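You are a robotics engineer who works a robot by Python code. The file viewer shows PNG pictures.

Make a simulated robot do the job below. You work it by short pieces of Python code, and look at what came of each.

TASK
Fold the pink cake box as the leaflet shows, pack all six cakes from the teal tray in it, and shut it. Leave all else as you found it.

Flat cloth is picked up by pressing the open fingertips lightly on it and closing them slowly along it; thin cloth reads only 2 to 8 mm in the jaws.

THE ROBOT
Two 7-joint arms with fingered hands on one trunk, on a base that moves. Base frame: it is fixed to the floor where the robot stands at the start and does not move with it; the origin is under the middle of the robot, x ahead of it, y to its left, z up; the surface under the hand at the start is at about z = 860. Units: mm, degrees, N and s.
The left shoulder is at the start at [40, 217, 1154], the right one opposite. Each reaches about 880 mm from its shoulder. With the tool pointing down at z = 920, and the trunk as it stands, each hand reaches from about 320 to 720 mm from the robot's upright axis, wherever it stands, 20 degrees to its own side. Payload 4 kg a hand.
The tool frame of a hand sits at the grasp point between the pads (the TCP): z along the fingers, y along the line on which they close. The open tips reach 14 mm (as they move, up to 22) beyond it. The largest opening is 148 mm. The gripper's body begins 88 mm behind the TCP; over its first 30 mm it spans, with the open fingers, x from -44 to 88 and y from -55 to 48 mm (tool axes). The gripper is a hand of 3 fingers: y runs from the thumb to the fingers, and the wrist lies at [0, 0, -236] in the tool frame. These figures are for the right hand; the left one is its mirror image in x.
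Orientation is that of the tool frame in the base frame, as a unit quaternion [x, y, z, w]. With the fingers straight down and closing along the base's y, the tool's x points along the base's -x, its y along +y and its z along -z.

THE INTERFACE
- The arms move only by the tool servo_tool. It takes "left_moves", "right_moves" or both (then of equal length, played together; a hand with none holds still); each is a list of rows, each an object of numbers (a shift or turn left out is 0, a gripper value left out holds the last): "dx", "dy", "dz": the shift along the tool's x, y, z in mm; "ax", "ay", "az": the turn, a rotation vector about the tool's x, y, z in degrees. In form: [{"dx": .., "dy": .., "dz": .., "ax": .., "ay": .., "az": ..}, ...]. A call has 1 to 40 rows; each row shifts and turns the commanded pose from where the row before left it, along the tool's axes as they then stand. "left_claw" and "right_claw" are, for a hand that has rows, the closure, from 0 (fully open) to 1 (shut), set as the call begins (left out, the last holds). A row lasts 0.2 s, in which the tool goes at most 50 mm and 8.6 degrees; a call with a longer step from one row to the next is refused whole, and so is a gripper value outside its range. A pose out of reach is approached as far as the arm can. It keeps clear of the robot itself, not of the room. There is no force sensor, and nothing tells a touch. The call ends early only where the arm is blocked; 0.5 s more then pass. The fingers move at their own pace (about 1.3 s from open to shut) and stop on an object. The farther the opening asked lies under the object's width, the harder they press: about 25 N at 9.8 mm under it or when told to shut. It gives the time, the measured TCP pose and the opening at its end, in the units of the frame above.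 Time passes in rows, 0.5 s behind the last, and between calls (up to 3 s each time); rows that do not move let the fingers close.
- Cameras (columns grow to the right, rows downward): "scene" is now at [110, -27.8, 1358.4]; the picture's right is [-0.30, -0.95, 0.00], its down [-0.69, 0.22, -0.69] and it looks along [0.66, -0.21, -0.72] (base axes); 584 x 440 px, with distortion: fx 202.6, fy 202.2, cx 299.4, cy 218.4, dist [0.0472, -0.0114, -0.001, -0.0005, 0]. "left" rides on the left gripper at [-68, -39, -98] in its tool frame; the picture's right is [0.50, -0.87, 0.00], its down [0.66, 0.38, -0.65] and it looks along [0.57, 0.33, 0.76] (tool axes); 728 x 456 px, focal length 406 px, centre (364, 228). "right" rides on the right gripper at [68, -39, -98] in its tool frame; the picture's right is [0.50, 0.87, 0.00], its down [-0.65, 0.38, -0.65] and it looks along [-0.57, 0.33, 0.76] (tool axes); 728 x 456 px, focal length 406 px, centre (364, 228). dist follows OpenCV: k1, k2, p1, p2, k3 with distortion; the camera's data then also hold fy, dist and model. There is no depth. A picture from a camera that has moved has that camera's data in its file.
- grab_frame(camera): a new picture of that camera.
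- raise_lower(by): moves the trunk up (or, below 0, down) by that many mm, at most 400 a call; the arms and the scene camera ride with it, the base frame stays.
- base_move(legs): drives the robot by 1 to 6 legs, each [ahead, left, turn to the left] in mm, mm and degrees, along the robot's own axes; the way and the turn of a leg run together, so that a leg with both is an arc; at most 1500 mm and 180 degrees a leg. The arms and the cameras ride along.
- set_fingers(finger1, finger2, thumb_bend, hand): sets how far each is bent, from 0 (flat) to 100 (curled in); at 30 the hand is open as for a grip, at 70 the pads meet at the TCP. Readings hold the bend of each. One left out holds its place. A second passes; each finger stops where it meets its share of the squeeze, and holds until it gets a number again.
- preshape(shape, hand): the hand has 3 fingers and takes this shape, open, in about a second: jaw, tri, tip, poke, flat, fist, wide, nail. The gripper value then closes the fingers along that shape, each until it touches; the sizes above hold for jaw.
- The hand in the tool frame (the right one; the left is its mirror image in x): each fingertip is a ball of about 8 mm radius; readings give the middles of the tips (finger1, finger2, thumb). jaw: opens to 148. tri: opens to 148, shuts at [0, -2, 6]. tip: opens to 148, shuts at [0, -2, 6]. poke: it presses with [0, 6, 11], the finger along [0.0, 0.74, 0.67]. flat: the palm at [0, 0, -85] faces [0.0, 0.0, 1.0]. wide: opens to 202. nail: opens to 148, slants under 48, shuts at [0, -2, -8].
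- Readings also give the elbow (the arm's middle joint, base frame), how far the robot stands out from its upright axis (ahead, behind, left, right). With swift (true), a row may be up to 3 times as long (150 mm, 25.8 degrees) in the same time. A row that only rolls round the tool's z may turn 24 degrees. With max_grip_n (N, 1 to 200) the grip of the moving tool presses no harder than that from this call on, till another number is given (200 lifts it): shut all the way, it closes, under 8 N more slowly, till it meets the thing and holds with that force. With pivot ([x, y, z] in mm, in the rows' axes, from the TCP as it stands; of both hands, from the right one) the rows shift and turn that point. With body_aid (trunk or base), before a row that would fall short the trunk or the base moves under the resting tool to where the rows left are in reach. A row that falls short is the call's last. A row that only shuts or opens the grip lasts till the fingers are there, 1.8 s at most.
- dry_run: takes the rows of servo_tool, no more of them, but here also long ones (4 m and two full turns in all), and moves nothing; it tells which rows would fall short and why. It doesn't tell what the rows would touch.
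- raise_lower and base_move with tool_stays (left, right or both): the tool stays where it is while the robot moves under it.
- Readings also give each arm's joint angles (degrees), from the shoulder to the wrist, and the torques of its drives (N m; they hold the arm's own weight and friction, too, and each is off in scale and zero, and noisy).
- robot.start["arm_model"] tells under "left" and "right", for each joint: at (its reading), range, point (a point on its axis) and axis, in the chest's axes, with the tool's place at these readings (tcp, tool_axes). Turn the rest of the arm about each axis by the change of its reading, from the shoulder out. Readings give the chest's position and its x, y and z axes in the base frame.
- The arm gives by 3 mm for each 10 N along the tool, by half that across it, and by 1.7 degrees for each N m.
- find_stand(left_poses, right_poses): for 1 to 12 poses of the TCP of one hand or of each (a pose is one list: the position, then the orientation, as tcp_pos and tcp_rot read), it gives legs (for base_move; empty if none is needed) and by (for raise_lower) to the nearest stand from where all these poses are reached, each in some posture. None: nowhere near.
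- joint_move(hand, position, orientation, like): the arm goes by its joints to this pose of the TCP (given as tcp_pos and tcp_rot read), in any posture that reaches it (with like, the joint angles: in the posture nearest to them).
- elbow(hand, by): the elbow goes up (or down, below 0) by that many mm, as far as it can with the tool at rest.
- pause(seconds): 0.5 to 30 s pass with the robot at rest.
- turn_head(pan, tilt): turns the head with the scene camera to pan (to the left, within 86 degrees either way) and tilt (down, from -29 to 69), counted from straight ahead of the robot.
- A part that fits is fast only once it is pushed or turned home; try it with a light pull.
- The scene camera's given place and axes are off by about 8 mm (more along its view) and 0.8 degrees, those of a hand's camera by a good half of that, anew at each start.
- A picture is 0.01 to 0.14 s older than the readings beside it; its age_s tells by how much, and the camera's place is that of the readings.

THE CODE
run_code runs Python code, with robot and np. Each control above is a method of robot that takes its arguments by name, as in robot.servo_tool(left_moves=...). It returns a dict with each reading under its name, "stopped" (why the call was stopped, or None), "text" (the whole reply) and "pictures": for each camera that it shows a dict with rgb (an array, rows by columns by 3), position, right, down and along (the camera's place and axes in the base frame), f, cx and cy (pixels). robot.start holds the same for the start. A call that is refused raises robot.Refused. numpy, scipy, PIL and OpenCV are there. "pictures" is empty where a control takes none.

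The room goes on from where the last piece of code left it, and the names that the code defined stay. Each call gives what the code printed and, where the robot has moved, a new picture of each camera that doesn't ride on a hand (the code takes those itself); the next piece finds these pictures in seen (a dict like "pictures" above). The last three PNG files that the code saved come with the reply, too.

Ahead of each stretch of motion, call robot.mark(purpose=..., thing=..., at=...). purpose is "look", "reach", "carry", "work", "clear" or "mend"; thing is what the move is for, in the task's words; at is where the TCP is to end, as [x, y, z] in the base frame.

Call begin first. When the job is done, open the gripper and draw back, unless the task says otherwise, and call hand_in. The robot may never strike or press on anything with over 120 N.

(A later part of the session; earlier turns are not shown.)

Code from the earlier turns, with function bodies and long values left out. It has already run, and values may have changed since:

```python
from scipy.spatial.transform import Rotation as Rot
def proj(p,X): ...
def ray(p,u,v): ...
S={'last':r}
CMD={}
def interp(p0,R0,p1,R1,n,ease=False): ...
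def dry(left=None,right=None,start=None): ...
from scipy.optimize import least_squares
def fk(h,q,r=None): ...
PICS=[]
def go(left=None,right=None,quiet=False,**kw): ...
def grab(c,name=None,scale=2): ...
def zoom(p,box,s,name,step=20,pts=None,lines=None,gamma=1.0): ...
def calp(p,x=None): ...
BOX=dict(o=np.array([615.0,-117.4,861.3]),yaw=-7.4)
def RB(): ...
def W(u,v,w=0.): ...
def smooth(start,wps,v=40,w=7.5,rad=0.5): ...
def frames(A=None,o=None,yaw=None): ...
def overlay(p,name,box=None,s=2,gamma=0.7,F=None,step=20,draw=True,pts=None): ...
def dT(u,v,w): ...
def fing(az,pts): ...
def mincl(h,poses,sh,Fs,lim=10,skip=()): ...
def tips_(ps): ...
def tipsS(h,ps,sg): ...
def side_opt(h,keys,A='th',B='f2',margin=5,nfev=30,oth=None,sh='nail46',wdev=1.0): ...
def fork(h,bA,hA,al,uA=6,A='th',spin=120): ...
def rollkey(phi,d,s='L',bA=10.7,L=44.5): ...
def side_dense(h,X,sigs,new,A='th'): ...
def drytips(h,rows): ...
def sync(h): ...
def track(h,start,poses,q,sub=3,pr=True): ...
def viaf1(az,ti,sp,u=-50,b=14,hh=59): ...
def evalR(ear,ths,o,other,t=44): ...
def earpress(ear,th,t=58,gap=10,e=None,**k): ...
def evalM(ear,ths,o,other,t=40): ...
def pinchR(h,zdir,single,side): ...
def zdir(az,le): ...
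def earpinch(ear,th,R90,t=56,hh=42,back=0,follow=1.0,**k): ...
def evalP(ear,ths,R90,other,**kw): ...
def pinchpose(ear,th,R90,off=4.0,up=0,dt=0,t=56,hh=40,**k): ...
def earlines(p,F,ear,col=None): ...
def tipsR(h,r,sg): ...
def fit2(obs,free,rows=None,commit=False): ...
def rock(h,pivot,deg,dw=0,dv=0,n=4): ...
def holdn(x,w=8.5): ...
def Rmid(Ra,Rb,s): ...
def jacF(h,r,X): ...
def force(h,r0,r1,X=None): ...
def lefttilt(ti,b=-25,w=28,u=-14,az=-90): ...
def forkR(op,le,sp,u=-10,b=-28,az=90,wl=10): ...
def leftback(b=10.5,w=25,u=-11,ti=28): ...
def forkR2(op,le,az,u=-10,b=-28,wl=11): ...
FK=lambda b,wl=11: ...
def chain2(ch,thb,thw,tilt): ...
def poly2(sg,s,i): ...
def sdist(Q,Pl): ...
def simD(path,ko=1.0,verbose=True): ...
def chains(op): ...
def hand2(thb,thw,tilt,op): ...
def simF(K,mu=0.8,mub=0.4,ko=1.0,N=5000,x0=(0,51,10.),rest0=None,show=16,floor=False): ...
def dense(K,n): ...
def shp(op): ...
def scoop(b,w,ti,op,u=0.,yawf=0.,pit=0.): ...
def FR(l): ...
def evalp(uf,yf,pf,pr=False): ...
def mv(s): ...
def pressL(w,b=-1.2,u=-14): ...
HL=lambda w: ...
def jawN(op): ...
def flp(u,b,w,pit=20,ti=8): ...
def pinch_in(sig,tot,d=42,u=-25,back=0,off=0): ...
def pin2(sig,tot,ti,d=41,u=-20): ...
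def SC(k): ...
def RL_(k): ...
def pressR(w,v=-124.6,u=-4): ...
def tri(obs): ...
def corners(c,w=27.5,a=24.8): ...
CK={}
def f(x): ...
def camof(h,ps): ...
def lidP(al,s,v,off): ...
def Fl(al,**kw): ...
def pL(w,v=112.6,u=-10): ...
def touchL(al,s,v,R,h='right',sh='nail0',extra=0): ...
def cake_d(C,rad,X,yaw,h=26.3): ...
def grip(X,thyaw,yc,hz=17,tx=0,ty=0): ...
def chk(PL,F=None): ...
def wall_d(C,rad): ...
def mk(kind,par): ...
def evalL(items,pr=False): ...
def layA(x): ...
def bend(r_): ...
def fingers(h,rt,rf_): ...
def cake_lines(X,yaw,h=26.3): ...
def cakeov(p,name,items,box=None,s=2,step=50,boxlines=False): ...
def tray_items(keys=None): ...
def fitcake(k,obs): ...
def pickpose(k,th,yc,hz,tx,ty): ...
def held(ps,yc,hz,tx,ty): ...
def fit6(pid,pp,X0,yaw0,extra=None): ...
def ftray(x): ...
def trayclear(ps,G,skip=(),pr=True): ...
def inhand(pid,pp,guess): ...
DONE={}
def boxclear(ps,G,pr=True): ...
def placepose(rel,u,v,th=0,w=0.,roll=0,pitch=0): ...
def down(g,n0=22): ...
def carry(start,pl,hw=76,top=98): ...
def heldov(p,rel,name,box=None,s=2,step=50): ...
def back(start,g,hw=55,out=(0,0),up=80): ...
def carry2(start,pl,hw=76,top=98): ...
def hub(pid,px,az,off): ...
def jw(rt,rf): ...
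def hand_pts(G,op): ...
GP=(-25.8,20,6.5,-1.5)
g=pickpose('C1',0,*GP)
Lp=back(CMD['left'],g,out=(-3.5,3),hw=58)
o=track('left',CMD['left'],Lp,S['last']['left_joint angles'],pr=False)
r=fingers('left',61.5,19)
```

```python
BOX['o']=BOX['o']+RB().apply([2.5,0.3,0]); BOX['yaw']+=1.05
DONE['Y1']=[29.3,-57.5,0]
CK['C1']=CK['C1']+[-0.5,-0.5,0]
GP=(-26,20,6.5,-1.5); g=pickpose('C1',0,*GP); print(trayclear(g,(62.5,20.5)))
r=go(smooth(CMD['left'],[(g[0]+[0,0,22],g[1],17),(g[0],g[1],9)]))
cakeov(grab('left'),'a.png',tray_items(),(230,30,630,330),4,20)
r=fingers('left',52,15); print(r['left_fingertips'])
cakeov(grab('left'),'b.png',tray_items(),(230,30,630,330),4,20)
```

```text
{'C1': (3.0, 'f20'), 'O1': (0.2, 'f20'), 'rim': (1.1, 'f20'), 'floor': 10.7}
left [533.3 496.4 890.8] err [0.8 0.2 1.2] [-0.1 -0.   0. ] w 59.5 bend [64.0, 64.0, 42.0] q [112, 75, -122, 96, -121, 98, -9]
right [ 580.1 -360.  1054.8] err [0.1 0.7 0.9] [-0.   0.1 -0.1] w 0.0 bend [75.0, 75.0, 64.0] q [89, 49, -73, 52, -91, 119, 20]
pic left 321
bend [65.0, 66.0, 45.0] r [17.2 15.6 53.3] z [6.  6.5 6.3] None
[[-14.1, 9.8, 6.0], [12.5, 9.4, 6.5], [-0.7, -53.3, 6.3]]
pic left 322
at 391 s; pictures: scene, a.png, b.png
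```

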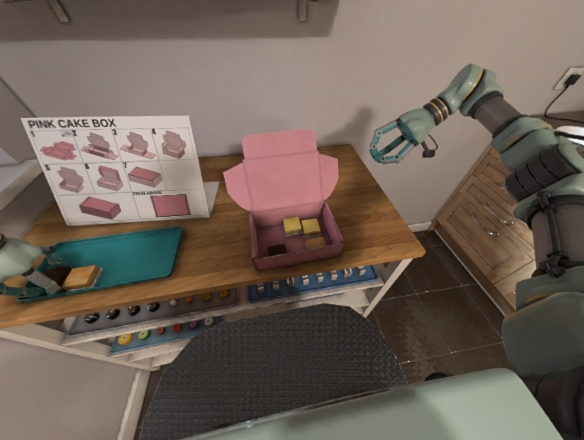

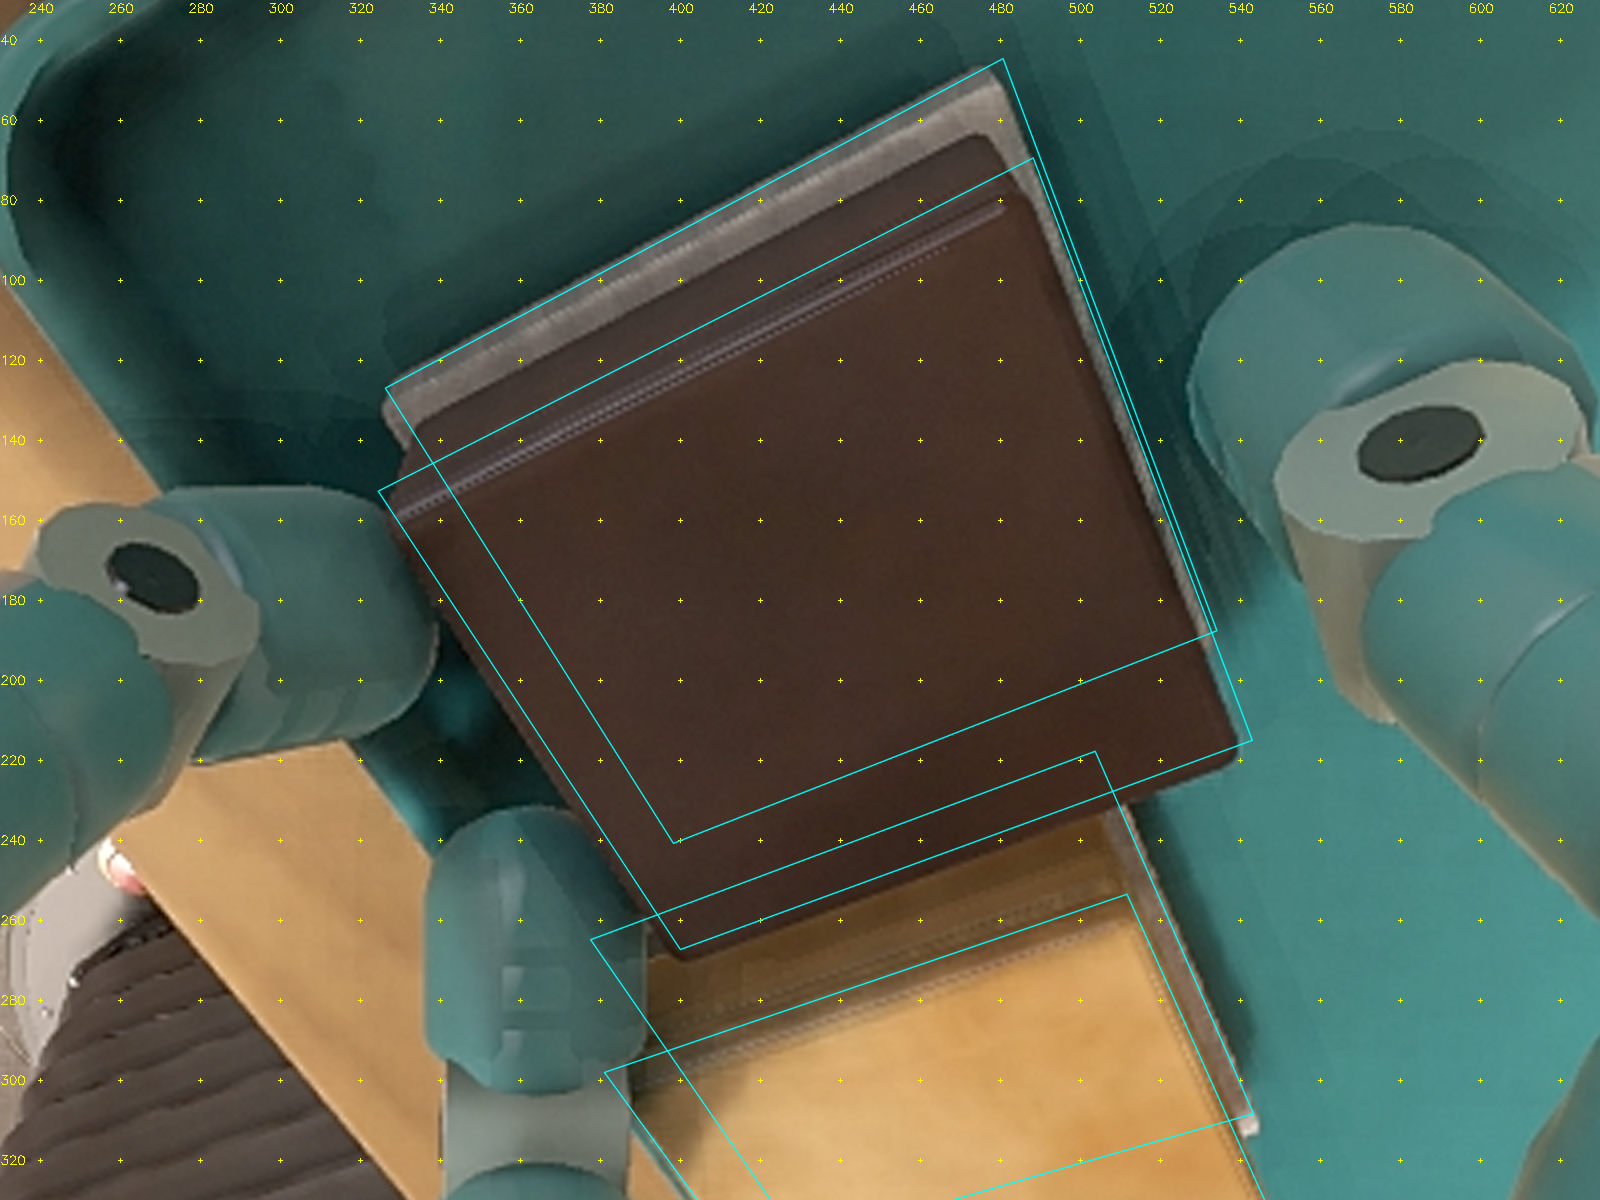

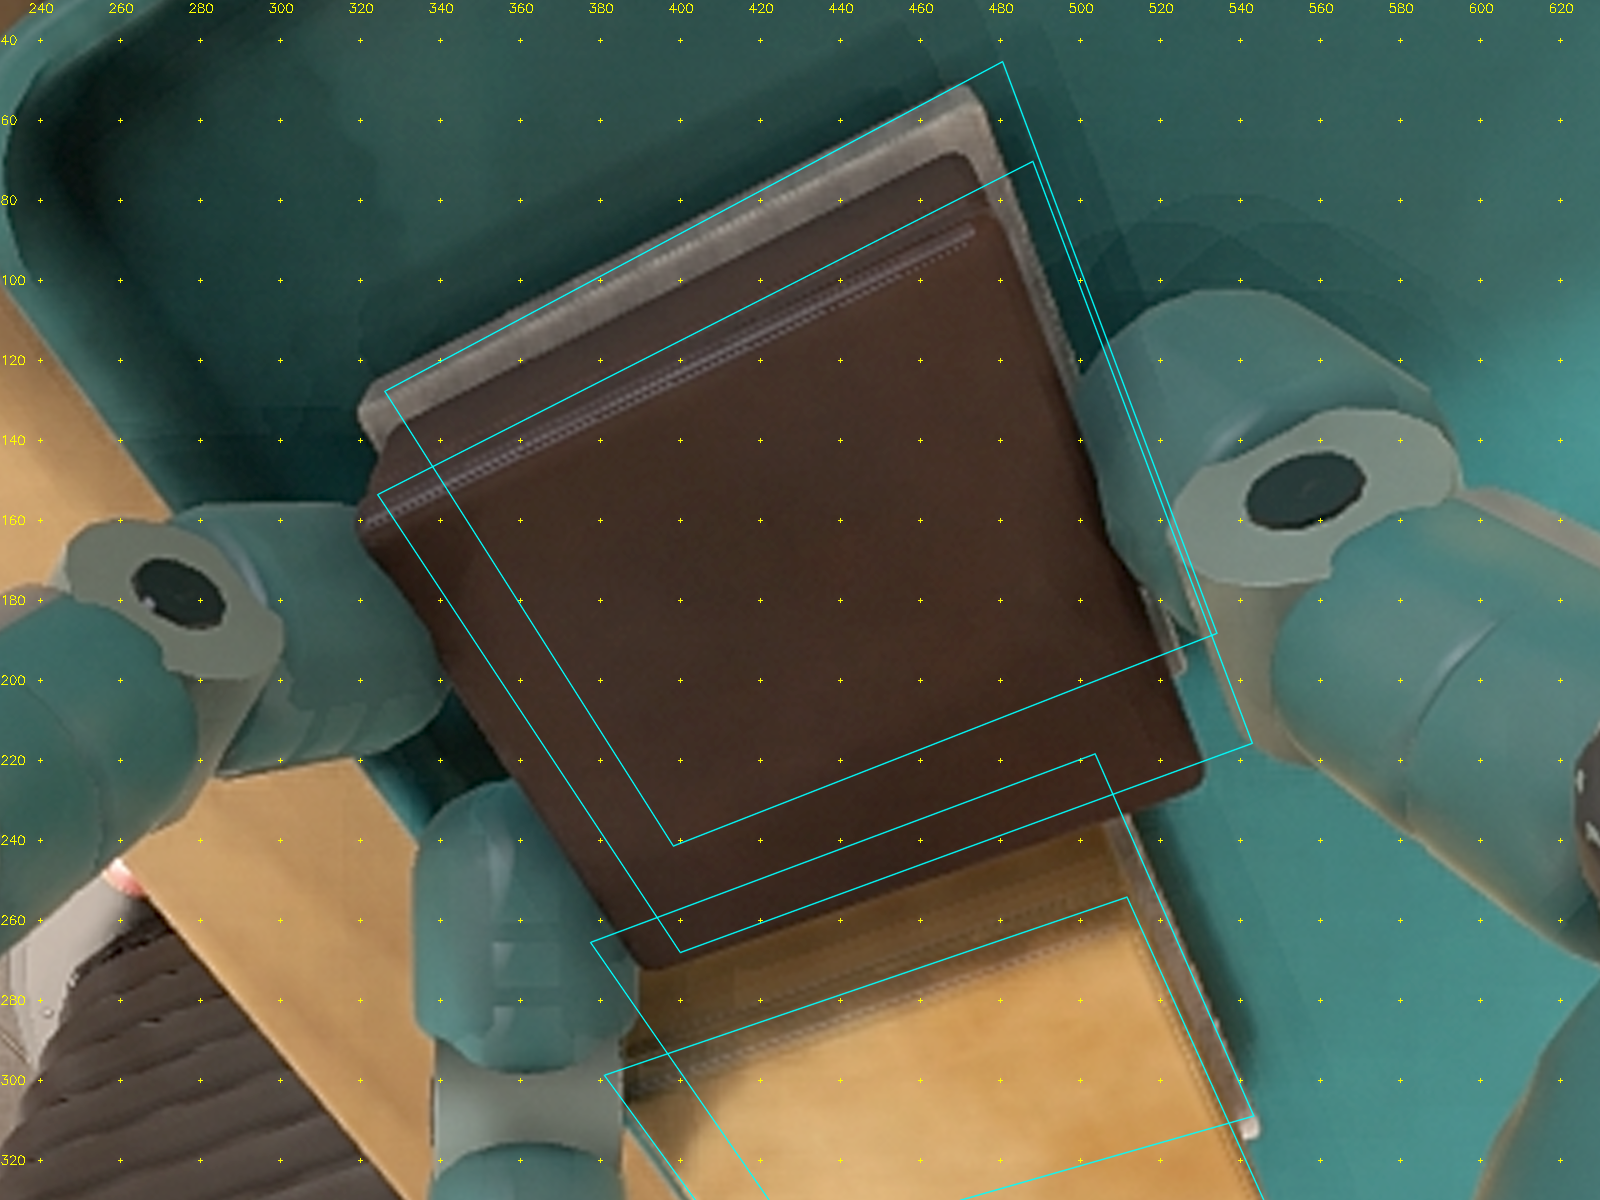

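```python
rel=inhand(322,[(319,162),(479,87),(532,225),(391,273.5),(319,133),(473,55),(527,198)],(-23,20,6.5,-1.5))
robot.mark(purpose='carry',thing='second chocolate cake into the pink box',at=[float(x) for x in W(6,57,24)])
r=go(interp(*CMD['left'],g[0]+[0,0,34]+dT(2,1,0),g[1],4,ease=True)); print(r['left_fingertips'])
heldov(grab('left'),rel,'a.png',(230,30,630,330),4,20)
for u,v,ro,pi in [(30,57,0,-3),(29.5,57,0,-4),(29,57,1,-5)]:
    print(u,v,ro,pi,boxclear(placepose(rel,u,v,0,0.8,ro,pi),(59,19)))
```

```text
[-1.1 -1.1  0.4  0.9 -1.3 -0.9] [-1.3  0.2 -0.1 -1.3 -0.1  1.   0.6 -0.7  0.5  0.8  1.2  1.  -0.8 -1. ]
tips in cake frame [[-31.8, 14.8, 22.5], [-31.1, -11.6, 19.5], [31.4, 2.6, 17.9]]
left [536.  497.8 924.6] err [1.4 0.9 1. ] [-0.1 -0.   0. ] w 48.8 bend [65.0, 66.0, 45.0] q [116, 75, -122, 96, -122, 103, -12]
right [ 580.2 -360.1 1054.7] err [0.2 0.6 0.8] [-0.   0.1 -0.1] w 0.0 bend [75.0, 75.0, 64.0] q [88, 49, -73, 52, -91, 119, 20]
[[-14.1, 9.8, 6.0], [12.5, 9.4, 6.5], [-0.2, -52.3, 6.4]]
pic left 323
30 57 0 -3 {'uw': (-0.6, 'th1'), 'vw': (4.8, 'f11'), 'floor': 10.5, 'C2': (5.8, 'f20')}
29.5 57 0 -4 {'uw': (1.3, 'th1'), 'vw': (4.7, 'f11'), 'floor': 10.0, 'C2': (4.7, 'f20')}
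29 57 1 -5 {'uw': (3.1, 'th1'), 'vw': (5.9, 'f11'), 'floor': 9.1, 'C2': (3.5, 'f20')}
at 393 s; pictures: scene, a.png
```

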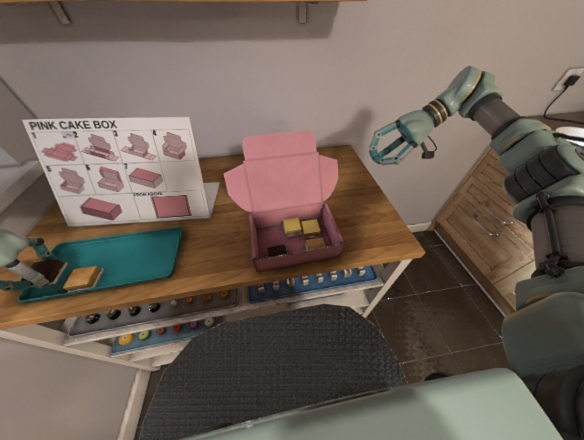

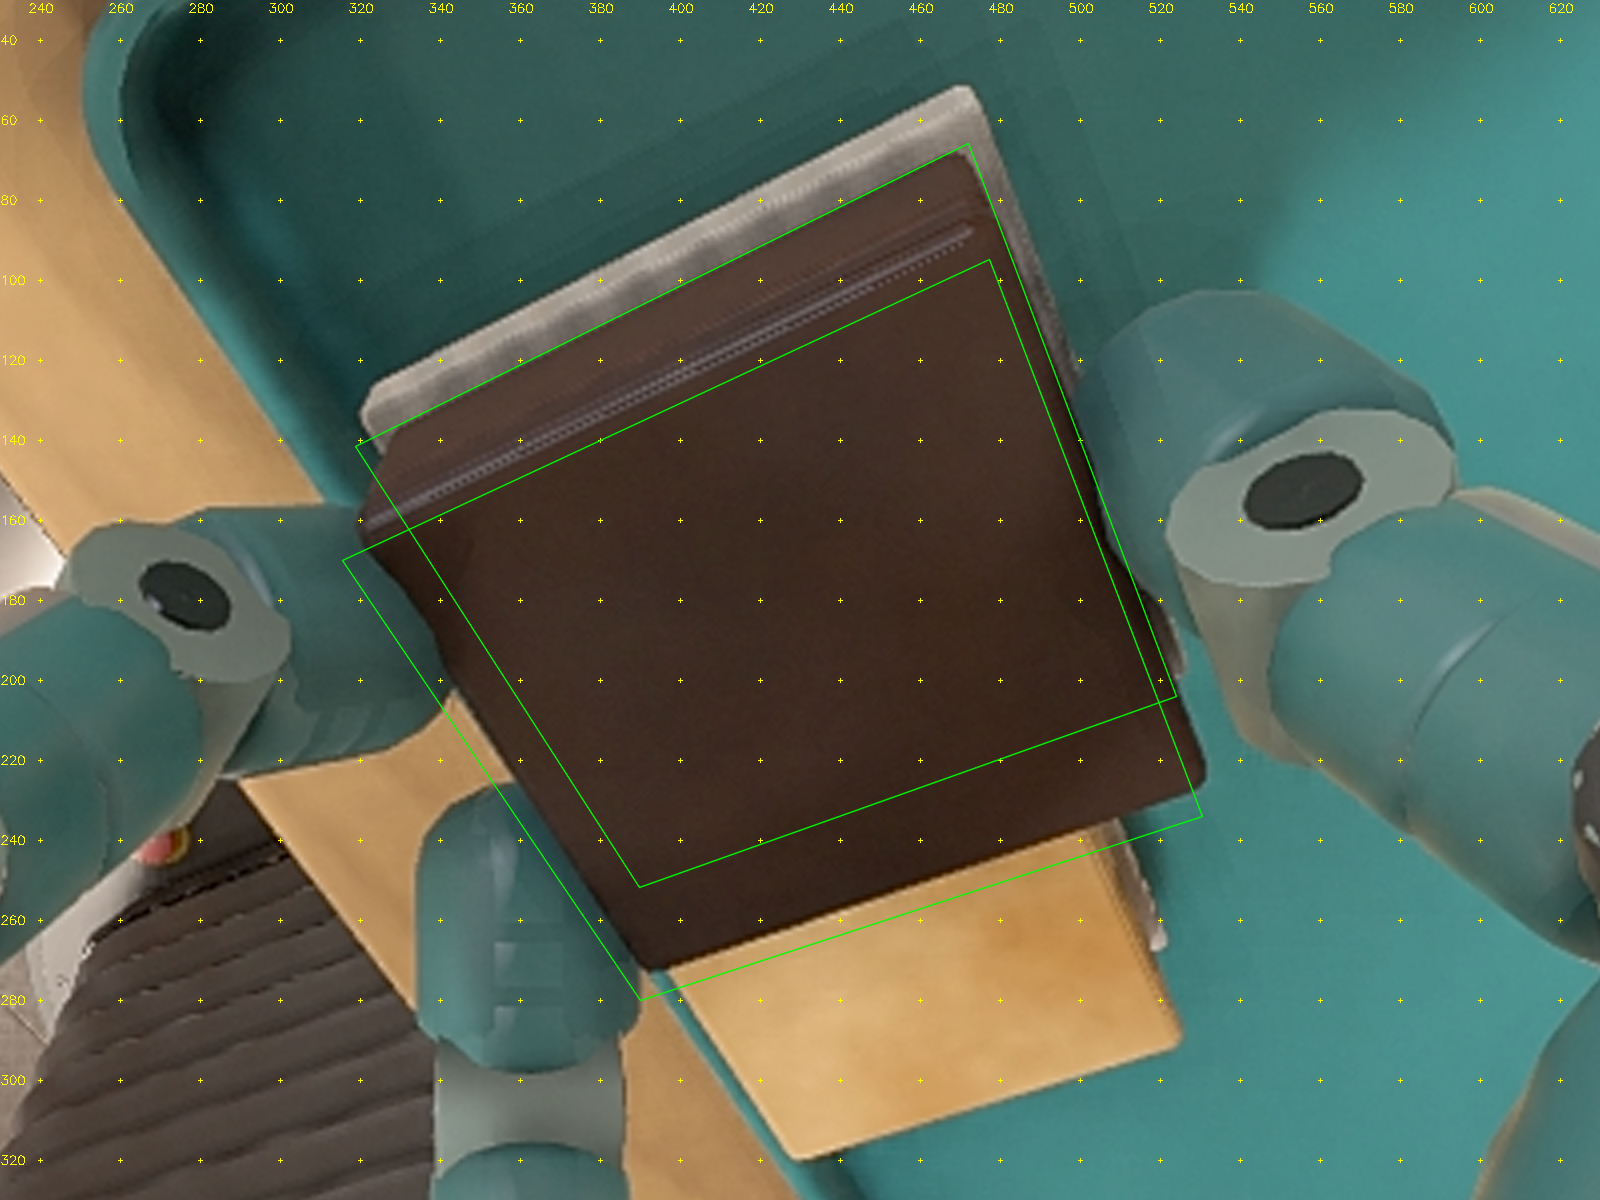

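```python
def toolpic(pid):
    p=dict(PICS[pid]); At=np.array([[0.5,-0.866,0],[0.66,0.38,-0.65],[0.57,0.33,0.76]]).T; U,_,Vt=np.linalg.svd(At); At=U@Vt
    p['position']=np.array([-68,-39,-98.]); p['right'],p['down'],p['along']=At.T; return calp(p)
CB=np.array([(-24.7,24.7,26.3),(24.7,24.7,26.3),(24.7,-24.7,26.3),(-24.7,-24.7,26.3),(-26.6,26.6,8),(26.6,26.6,8),(26.6,-26.6,8),(-26.6,-26.6,8)])
def inhandT(pid,pp,guess):
    p0,R0=grip(np.zeros(3),0,*guess); pc=toolpic(pid)
    def rl(x): return (p0+x[:3],Rot.from_rotvec(np.radians(x[3:]))*R0)
    def f(x):
        a,R=rl(x); uv=proj(pc,R.inv().apply(CB-a))[0]; return np.r_[np.concatenate([uv[j]-px for j,px in enumerate(pp) if px]),x*0.05]
    s=least_squares(f,np.zeros(6)); rel=rl(s.x); print(s.x.round(1),'tips',(rel[0]+rel[1].apply(PICS[pid]['r']['left_fingertips'])).round(1).tolist()); return rel
rel=inhandT(323,[(319,162),(479,87),(532,225),(391,273.5),(320,133),(473,55),(527,198)],(-23,20,6.5,-1.5))
pl=placepose(rel,29,56.5,0,0.8,0.5,-4.5); print(boxclear(pl,(59,19)))
Lp=carry2(CMD['left'],pl); print(len(Lp),mincl('left',Lp,jw(53,17),frames(),lim=25)); dry(Lp)
r=go(Lp); print(r['left_fingertips'])
heldov(grab('left'),rel,'a.png')
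```

```text
[ 1.1  0.6  0.2 -1.   1.3  0.8] tips [[-32.0, 14.3, 22.6], [-31.3, -12.1, 19.6], [30.2, 1.5, 17.8]]
{'uw': (2.5, 'th1'), 'vw': (6.2, 'f11'), 'floor': 9.6, 'C2': (3.9, 'f20')}
17 {}
every row is in reach
left fingertips at the last pose, as now bent (base frame): [[503.0, -28.0, 959.0], [501.0, -55.0, 956.0], [564.0, -47.0, 959.0]]
left [510.3 -44.  963.4] err [-0.5  0.3 -0.2] [ 0.2  0.1 -0.4] w 48.5 bend [65.0, 66.0, 46.0] q [104, 8, -100, 94, -112, 106, 53]
right [ 579.7 -361.9 1053.7] err [-0.3 -1.2 -0.2] [ 0.1  0.1 -0.1] w 0.0 bend [75.0, 75.0, 64.0] q [89, 50, -73, 53, -91, 119, 20]
[[-14.1, 9.8, 6.0], [12.5, 9.4, 6.5], [-0.2, -52.3, 6.4]]
pic left 324
at 397 s; pictures: scene, a.png
```

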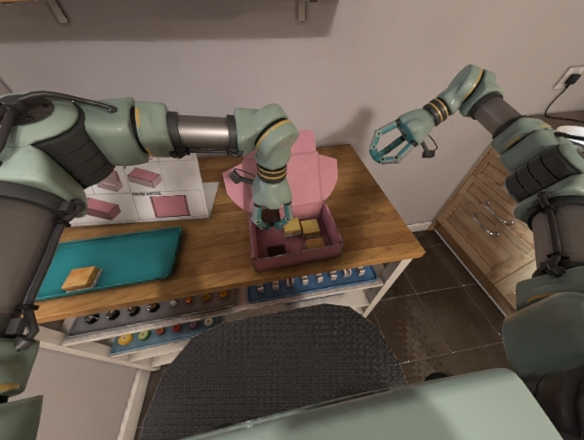

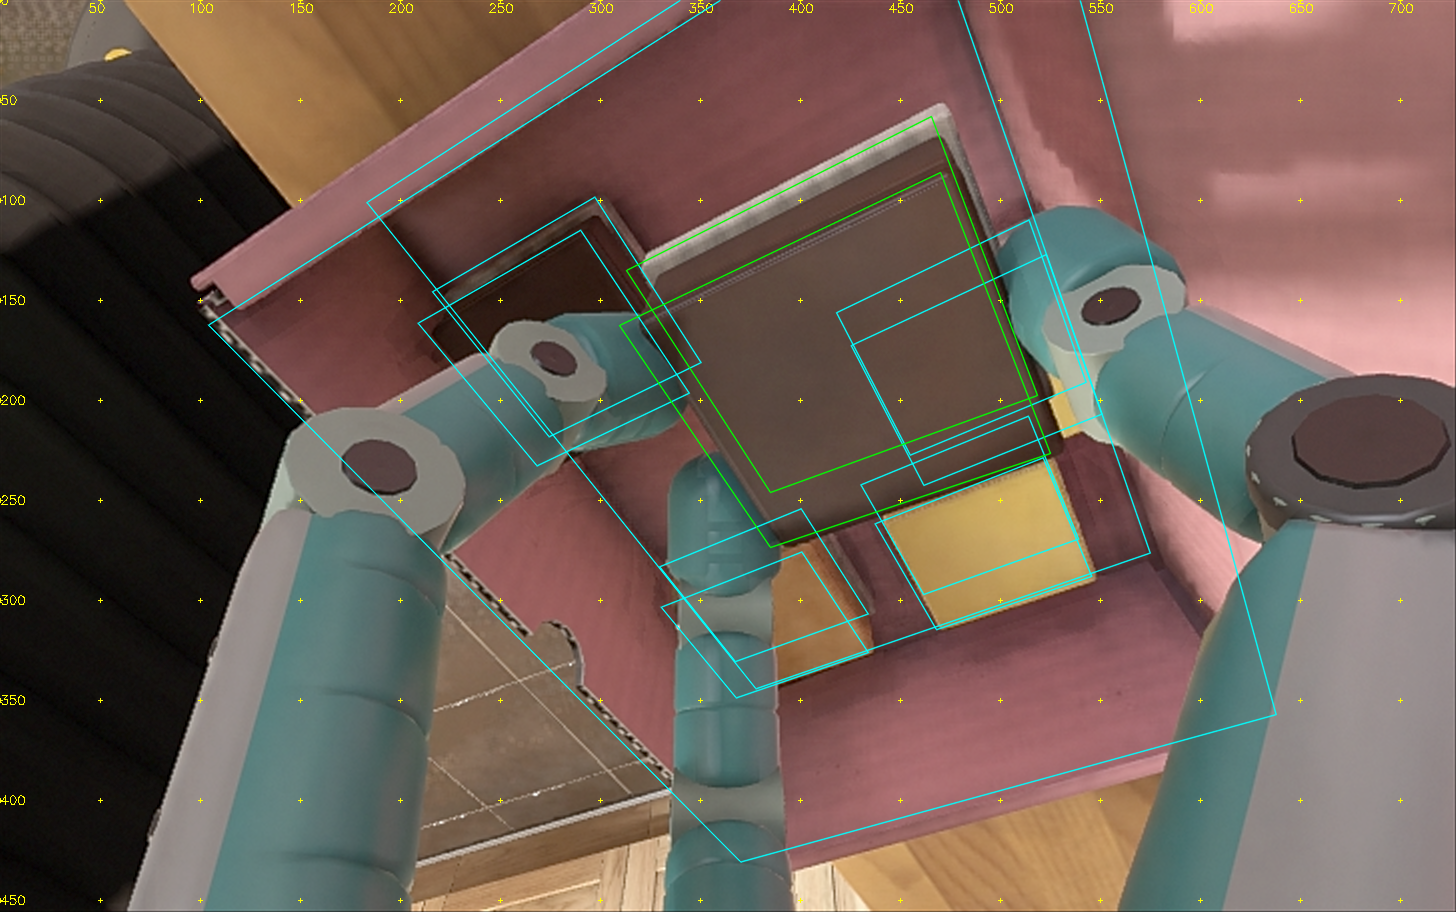

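```python
r=go(smooth(CMD['left'],[(pl[0]+[0,0,26],pl[1],19),(pl[0],pl[1],9)])); print(r['left_fingertips'])
heldov(grab('left'),rel,'a.png')
robot.mark(purpose='clear',thing='second chocolate cake: let go in the box',at=[float(x) for x in pl[0]+[0,0,80]])
r=fingers('left',58,19)
DONE['C1']=[29,56.5,0]; CK.pop('C1')
p=grab('left'); cakeov(p,'b.png',[(W(c[0],c[1],0),BOX['yaw']+c[2]) for c in DONE.values()],boxlines=True)
```

```text
left [511.6 -42.3 888.7] err [0.8 2.  1.1] [ 0.2  0.1 -0.4] w 48.5 bend [65.0, 66.0, 46.0] q [96, 8, -103, 94, -118, 100, 57]
right [ 579.7 -361.9 1053.8] err [-0.3 -1.2 -0.1] [ 0.1  0.1 -0.1] w 0.0 bend [75.0, 75.0, 64.0] q [89, 50, -73, 53, -91, 119, 20]
[[-13.9, 7.7, 5.2], [12.5, 9.4, 6.5], [-0.2, -52.3, 6.4]]
pic left 325
bend [64.0, 64.0, 43.0] r [18.1 19.6 59.4] z [6.3 5.5 6.5] None
pic left 326
at 400 s; pictures: scene, a.png, b.png
```

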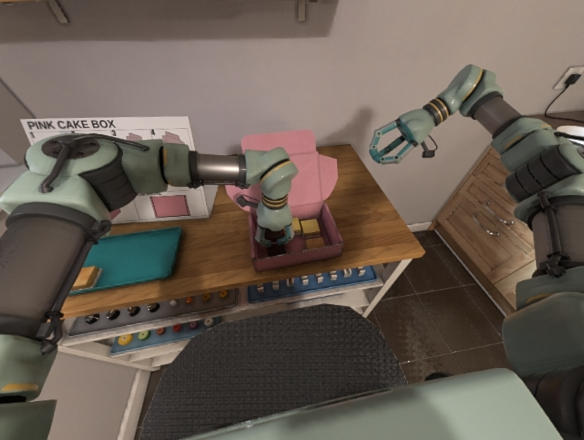

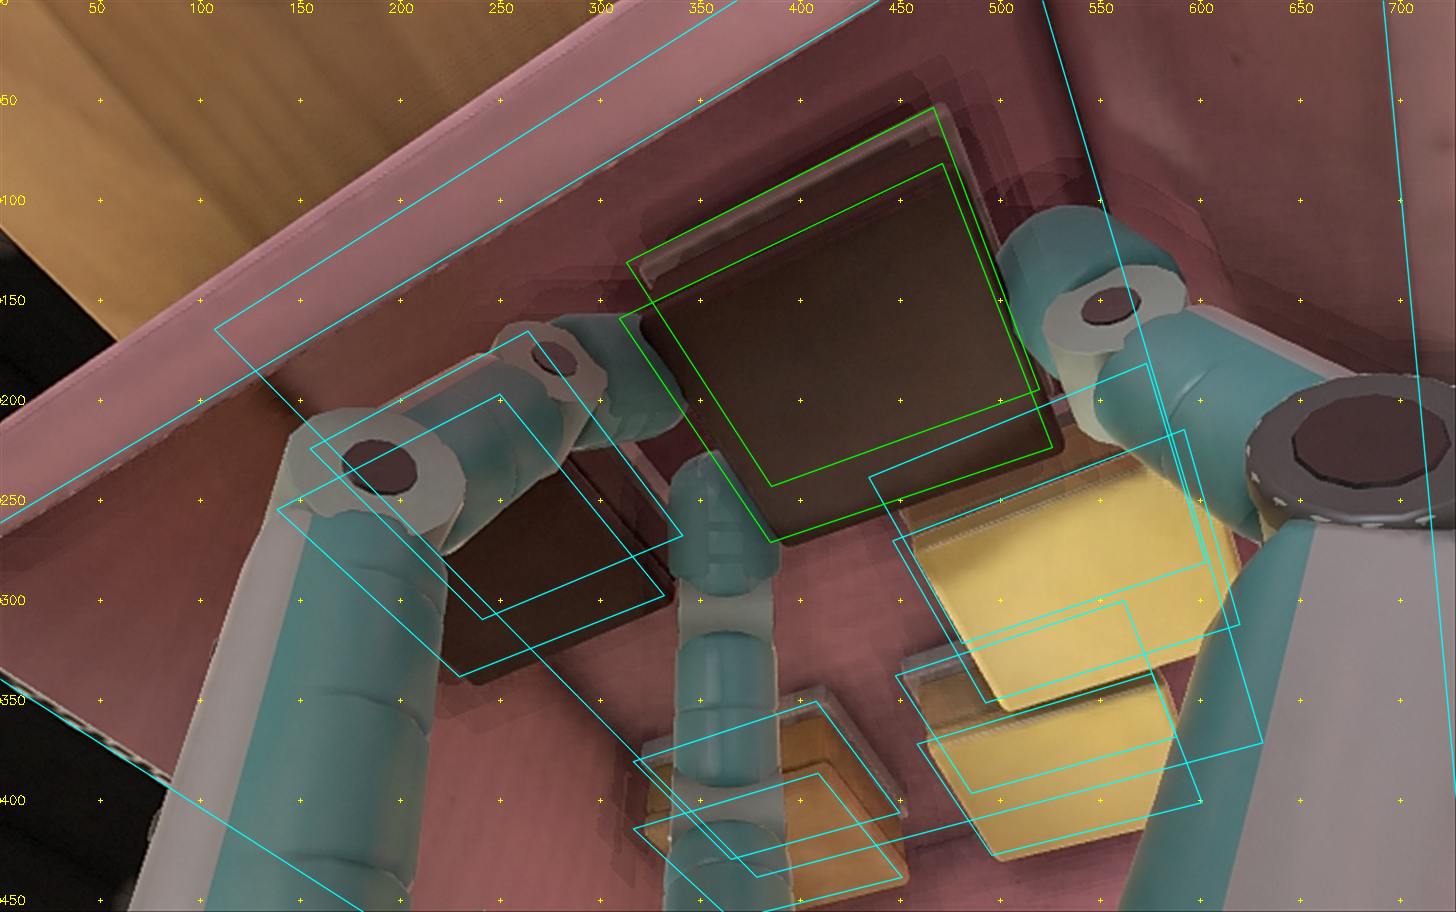

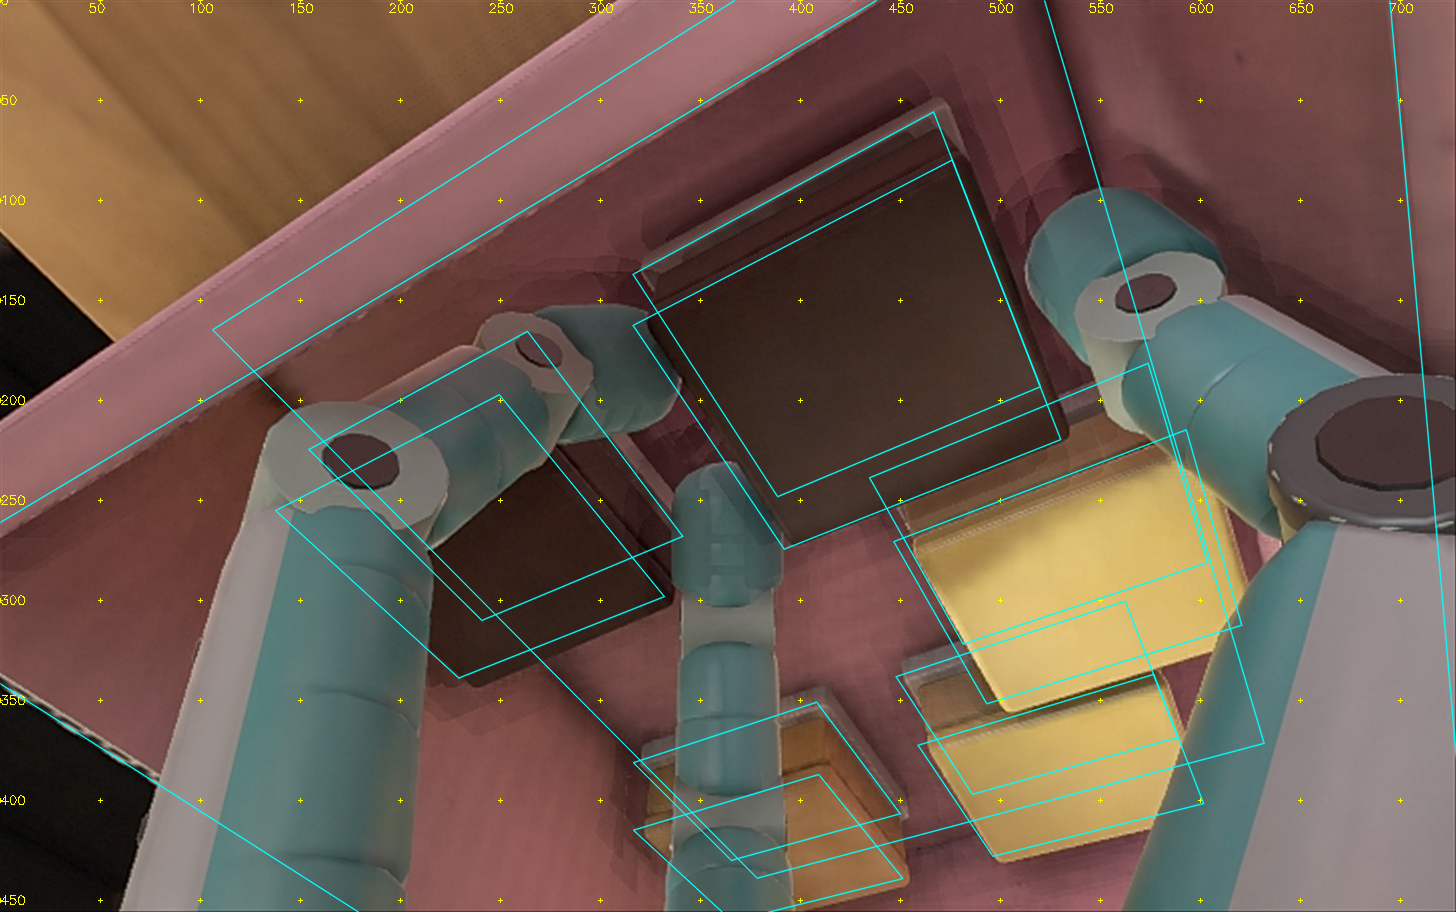

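```python
def lastev(x,th,pr=False,pickth=0):
    rf_,hz,ty,u,pi=x; yc=rf_*0.5-6.8-24.7; rt=-yc+24.7+6.3
    rl=grip(np.zeros(3),0,yc,hz,0,ty); b=boxclear(placepose(rl,u,-0.4,th,0.5,0,pi),(rt+4.5,rf_+2))
    t=trayclear(pickpose('O1',pickth,yc-3,hz,0,ty),(rt+9,rf_+1),skip=('O1',))
    tips=(rl[0]+rl[1].apply([[0,rf_/2,6],[0,-rt,6]]))[:,2]
    if pr: print(np.round(x,1),b,t,tips.round(1))
    return np.array([v[0] if isinstance(v,tuple) else v for v in b.values()]+[t['rim'][0]+1.5,t['floor'],26-tips.max(),tips.min()-9])
import itertools
for th,pickth,us,tys in ((0,0,np.arange(-30,-21,1.),np.arange(-11,0,1.5)),(0,90,np.arange(-30,-21,1.),np.arange(-11,0,1.5)),(180,-90,np.arange(-33,-25,1.),np.arange(-6,7,2.))):
    best=(-99,None)
    for x in itertools.product([12,14],[16,17.5,19,20.5],tys,us,[0,2.5 if th==0 else 2.5]):
        m=lastev(x,th,pickth=pickth).min()
        if m>best[0]: best=(m,x)
    print(th,pickth,best[0]); lastev(best[1],th,True,pickth)
```

```text
0 0 3.434098766310939
[ 12.   19.   -6.5 -29.    2.5] {'uw': (3.7, 'f21'), 'vw': (59.7, 'f21'), 'floor': 5.7, 'O2': (6.3, 'f20'), 'C2': (6.3, 'f10'), 'Y2': (4.9, 'th0')} {'rim': (2.0, 'f10'), 'floor': 6.6} [22.6 15.5]
0 90 3.9
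[ 12.   17.5  -6.5 -28.    2.5] {'uw': (4.3, 'f11'), 'vw': (59.6, 'f21'), 'floor': 4.2, 'O2': (5.5, 'f20'), 'C2': (5.5, 'f10'), 'Y2': (3.9, 'th0')} {'rim': (11.4, 'f10'), 'floor': 5.1} [21.1 14. ]
180 -90 3.7
[ 12.   20.5   0.  -27.    0. ] {'uw': (4.6, 'th1'), 'vw': (59.5, 'f11'), 'floor': 12.8, 'Y2': (4.4, 'f20'), 'Y1': (3.8, 'f10'), 'C1': (3.7, 'f20')} {'rim': (11.1, 'f20'), 'floor': 12.3} [20.5 20.5]
at 400 s; pictures: none, as the robot has not moved
```

```python
GP=(-28.3,18.5,0,-6.5); g=pickpose('O1',0,*GP); print(trayclear(g,(65.5,13)))
Lp=back(CMD['left'],g,out=(-3.5,-3),hw=55); print(len(Lp),mincl('left',Lp[3:],jw(59,19),frames(),lim=10,skip=('oL','oR','eFL','eFR','eBL','eBR'))); dry(Lp)
robot.mark(purpose='reach',thing='last orange cake on the teal tray',at=[float(x) for x in g[0]])
r=go(Lp); print(r['left_elbow'])
r=fingers('left',65,13)
cakeov(grab('left'),'a.png',tray_items(),(230,0,630,300),4,20)
cakeov(grab('scene'),'b.png',[(W(c[0],c[1],0),BOX['yaw']+c[2]) for c in DONE.values()],(230,180,370,290),10,10,boxlines=True)
```

```text
{'O1': (1.4, 'f10'), 'rim': (1.5, 'f10'), 'floor': 6.1}
18 {}
every row is in reach
left fingertips at the last pose, as now bent (base frame): [[505.0, 456.0, 942.0], [500.0, 424.0, 942.0], [570.0, 433.0, 934.0]]
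left [514.5 441.2 947.4] err [3.4 3.  1.7] [ 0.4 -0.1  0.1] w 54.7 bend [64.0, 64.0, 43.0] q [116, 72, -118, 99, -117, 112, -11]
right [ 579.5 -359.9 1054.2] err [-0.5  0.8  0.3] [0.  0.2 0.1] w 0.0 bend [75.0, 75.0, 64.0] q [89, 49, -73, 52, -91, 119, 20]
[282.7, 556.6, 1200.4]
bend [67.0, 67.0, 40.0] r [13.5 13.9 68.2] z [6.2 6.5 6. ] None
pic left 327
pic scene 328
at 407 s; pictures: scene, a.png, b.png
```

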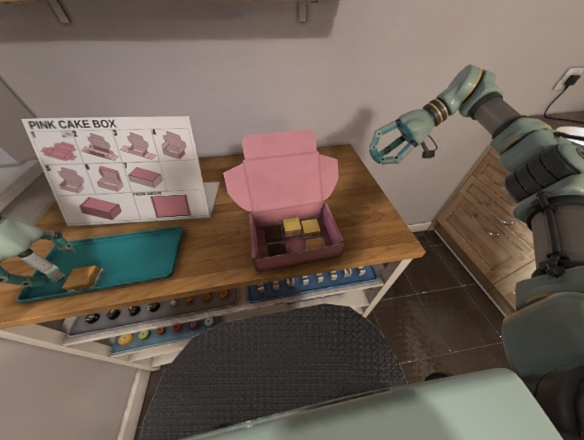

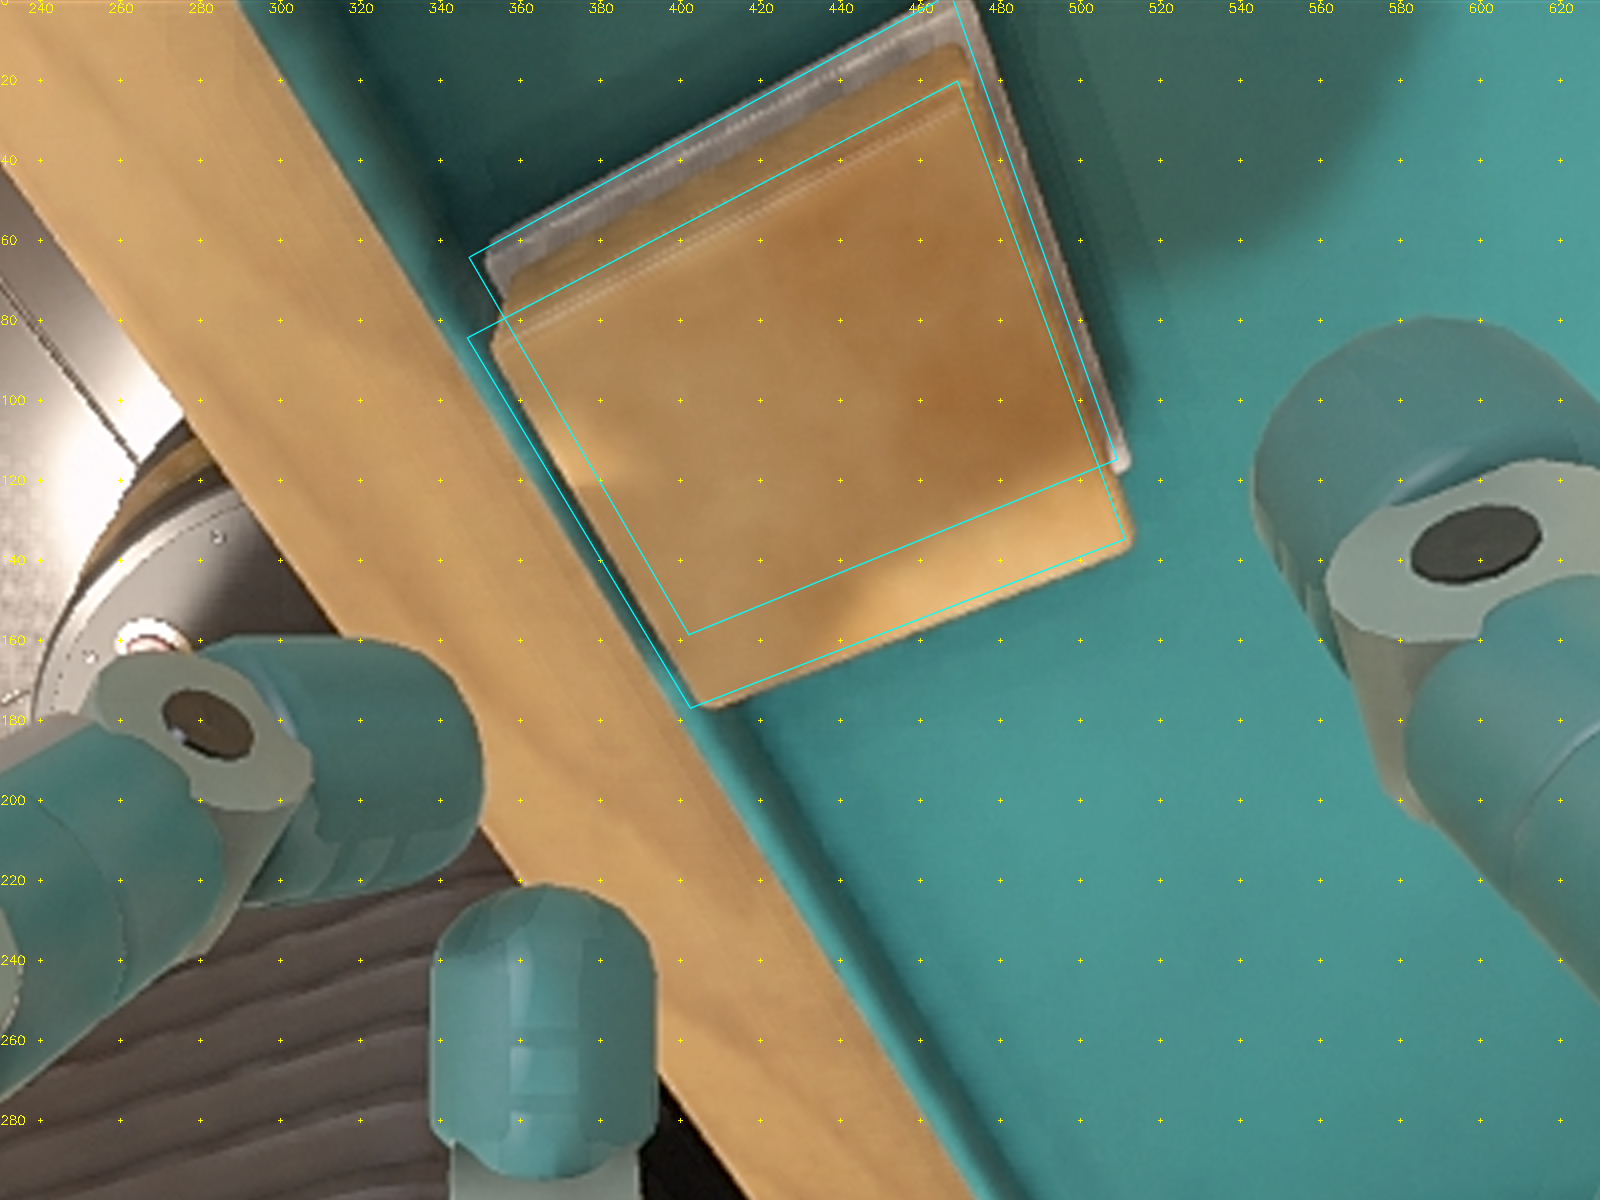

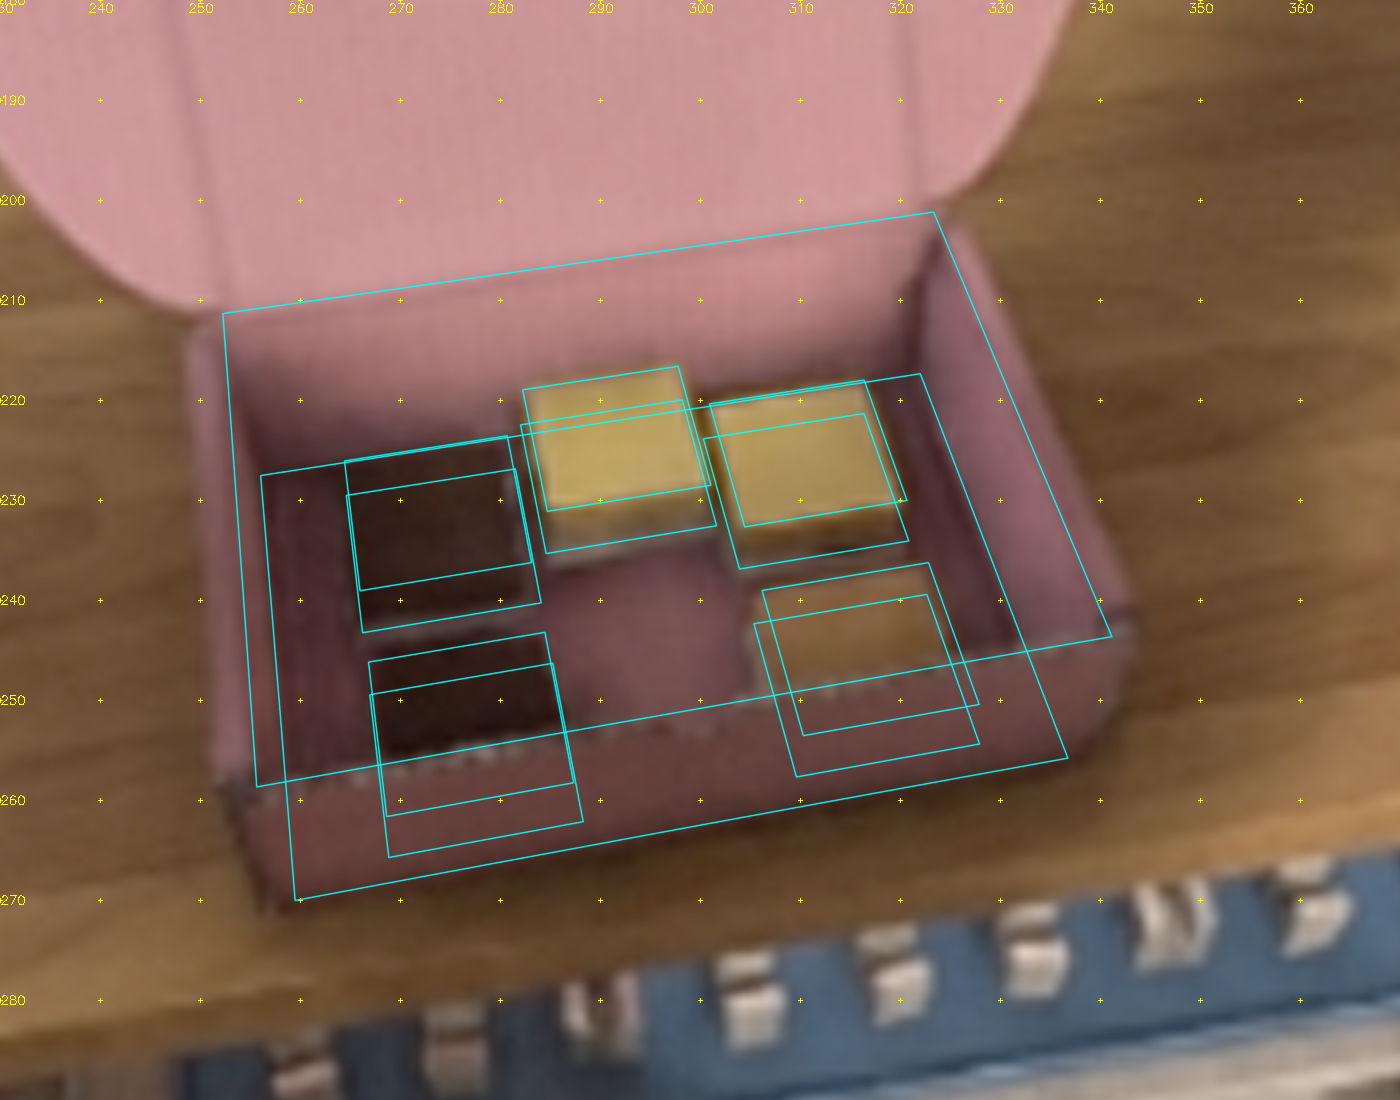

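```python
def fitrel(pid,pp,k):
    pc=toolpic(pid); p,R=CMD['left']
    f=lambda c:np.concatenate([proj(pc,R.inv().apply(corners(c,a=24.7)-p))[0][j]-px for j,px in enumerate(pp) if px])
    s=least_squares(f,CK[k]); print(k,s.x.round(1),'was',CK[k].round(1),s.fun.round(1)); return s.x
pp=[(352,86),(473,24),(514,135.5),(406,178)]
c1=fitrel(327,pp,'O1'); fitcake('O1',{327:pp}); print(S['last']['left_tcp_pos']-CMD['left'][0])
```

```text
O1 [-149.8  536.     0.9] was [-147.   538.7    1. ] [-0.4  0.5  0.3 -0.6  0.   0.6  0.  -0.1]
O1 [-145.9  537.3    1. ] was [-147.   538.7    1. ] [-0.1  0.4  0.1 -0.4 -0.2  0.5  0.2 -0.4]
[3.06155815 1.00111252 1.33491792]
at 407 s; pictures: none, as the robot has not moved
```

```python
CK['O1']=np.array([-149.0,536.4,1.0]); g=pickpose('O1',0,*GP)
r=go(smooth(CMD['left'],[(g[0]+[0,0,20],g[1],17),(g[0],g[1],9)])); print(r['left_fingertips'])
p=grab('left'); zoom(p,(230,20,630,320),4,'a.png',gamma=0.75)
```

```text
left [510.9 435.9 892.2] err [ 2.  -0.3  1.5] [0.2 0.1 0.1] w 61.2 bend [67.0, 67.0, 40.0] q [108, 73, -117, 100, -116, 102, -5]
right [ 579.6 -359.8 1054.2] err [-0.4  0.9  0.3] [-0.1  0.1  0. ] w 0.0 bend [75.0, 75.0, 64.0] q [89, 49, -73, 52, -91, 119, 20]
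[[-11.6, 6.9, 6.2], [12.0, 7.1, 6.5], [-0.5, -68.2, 6.0]]
pic left 329
at 408 s; pictures: scene, a.png
```

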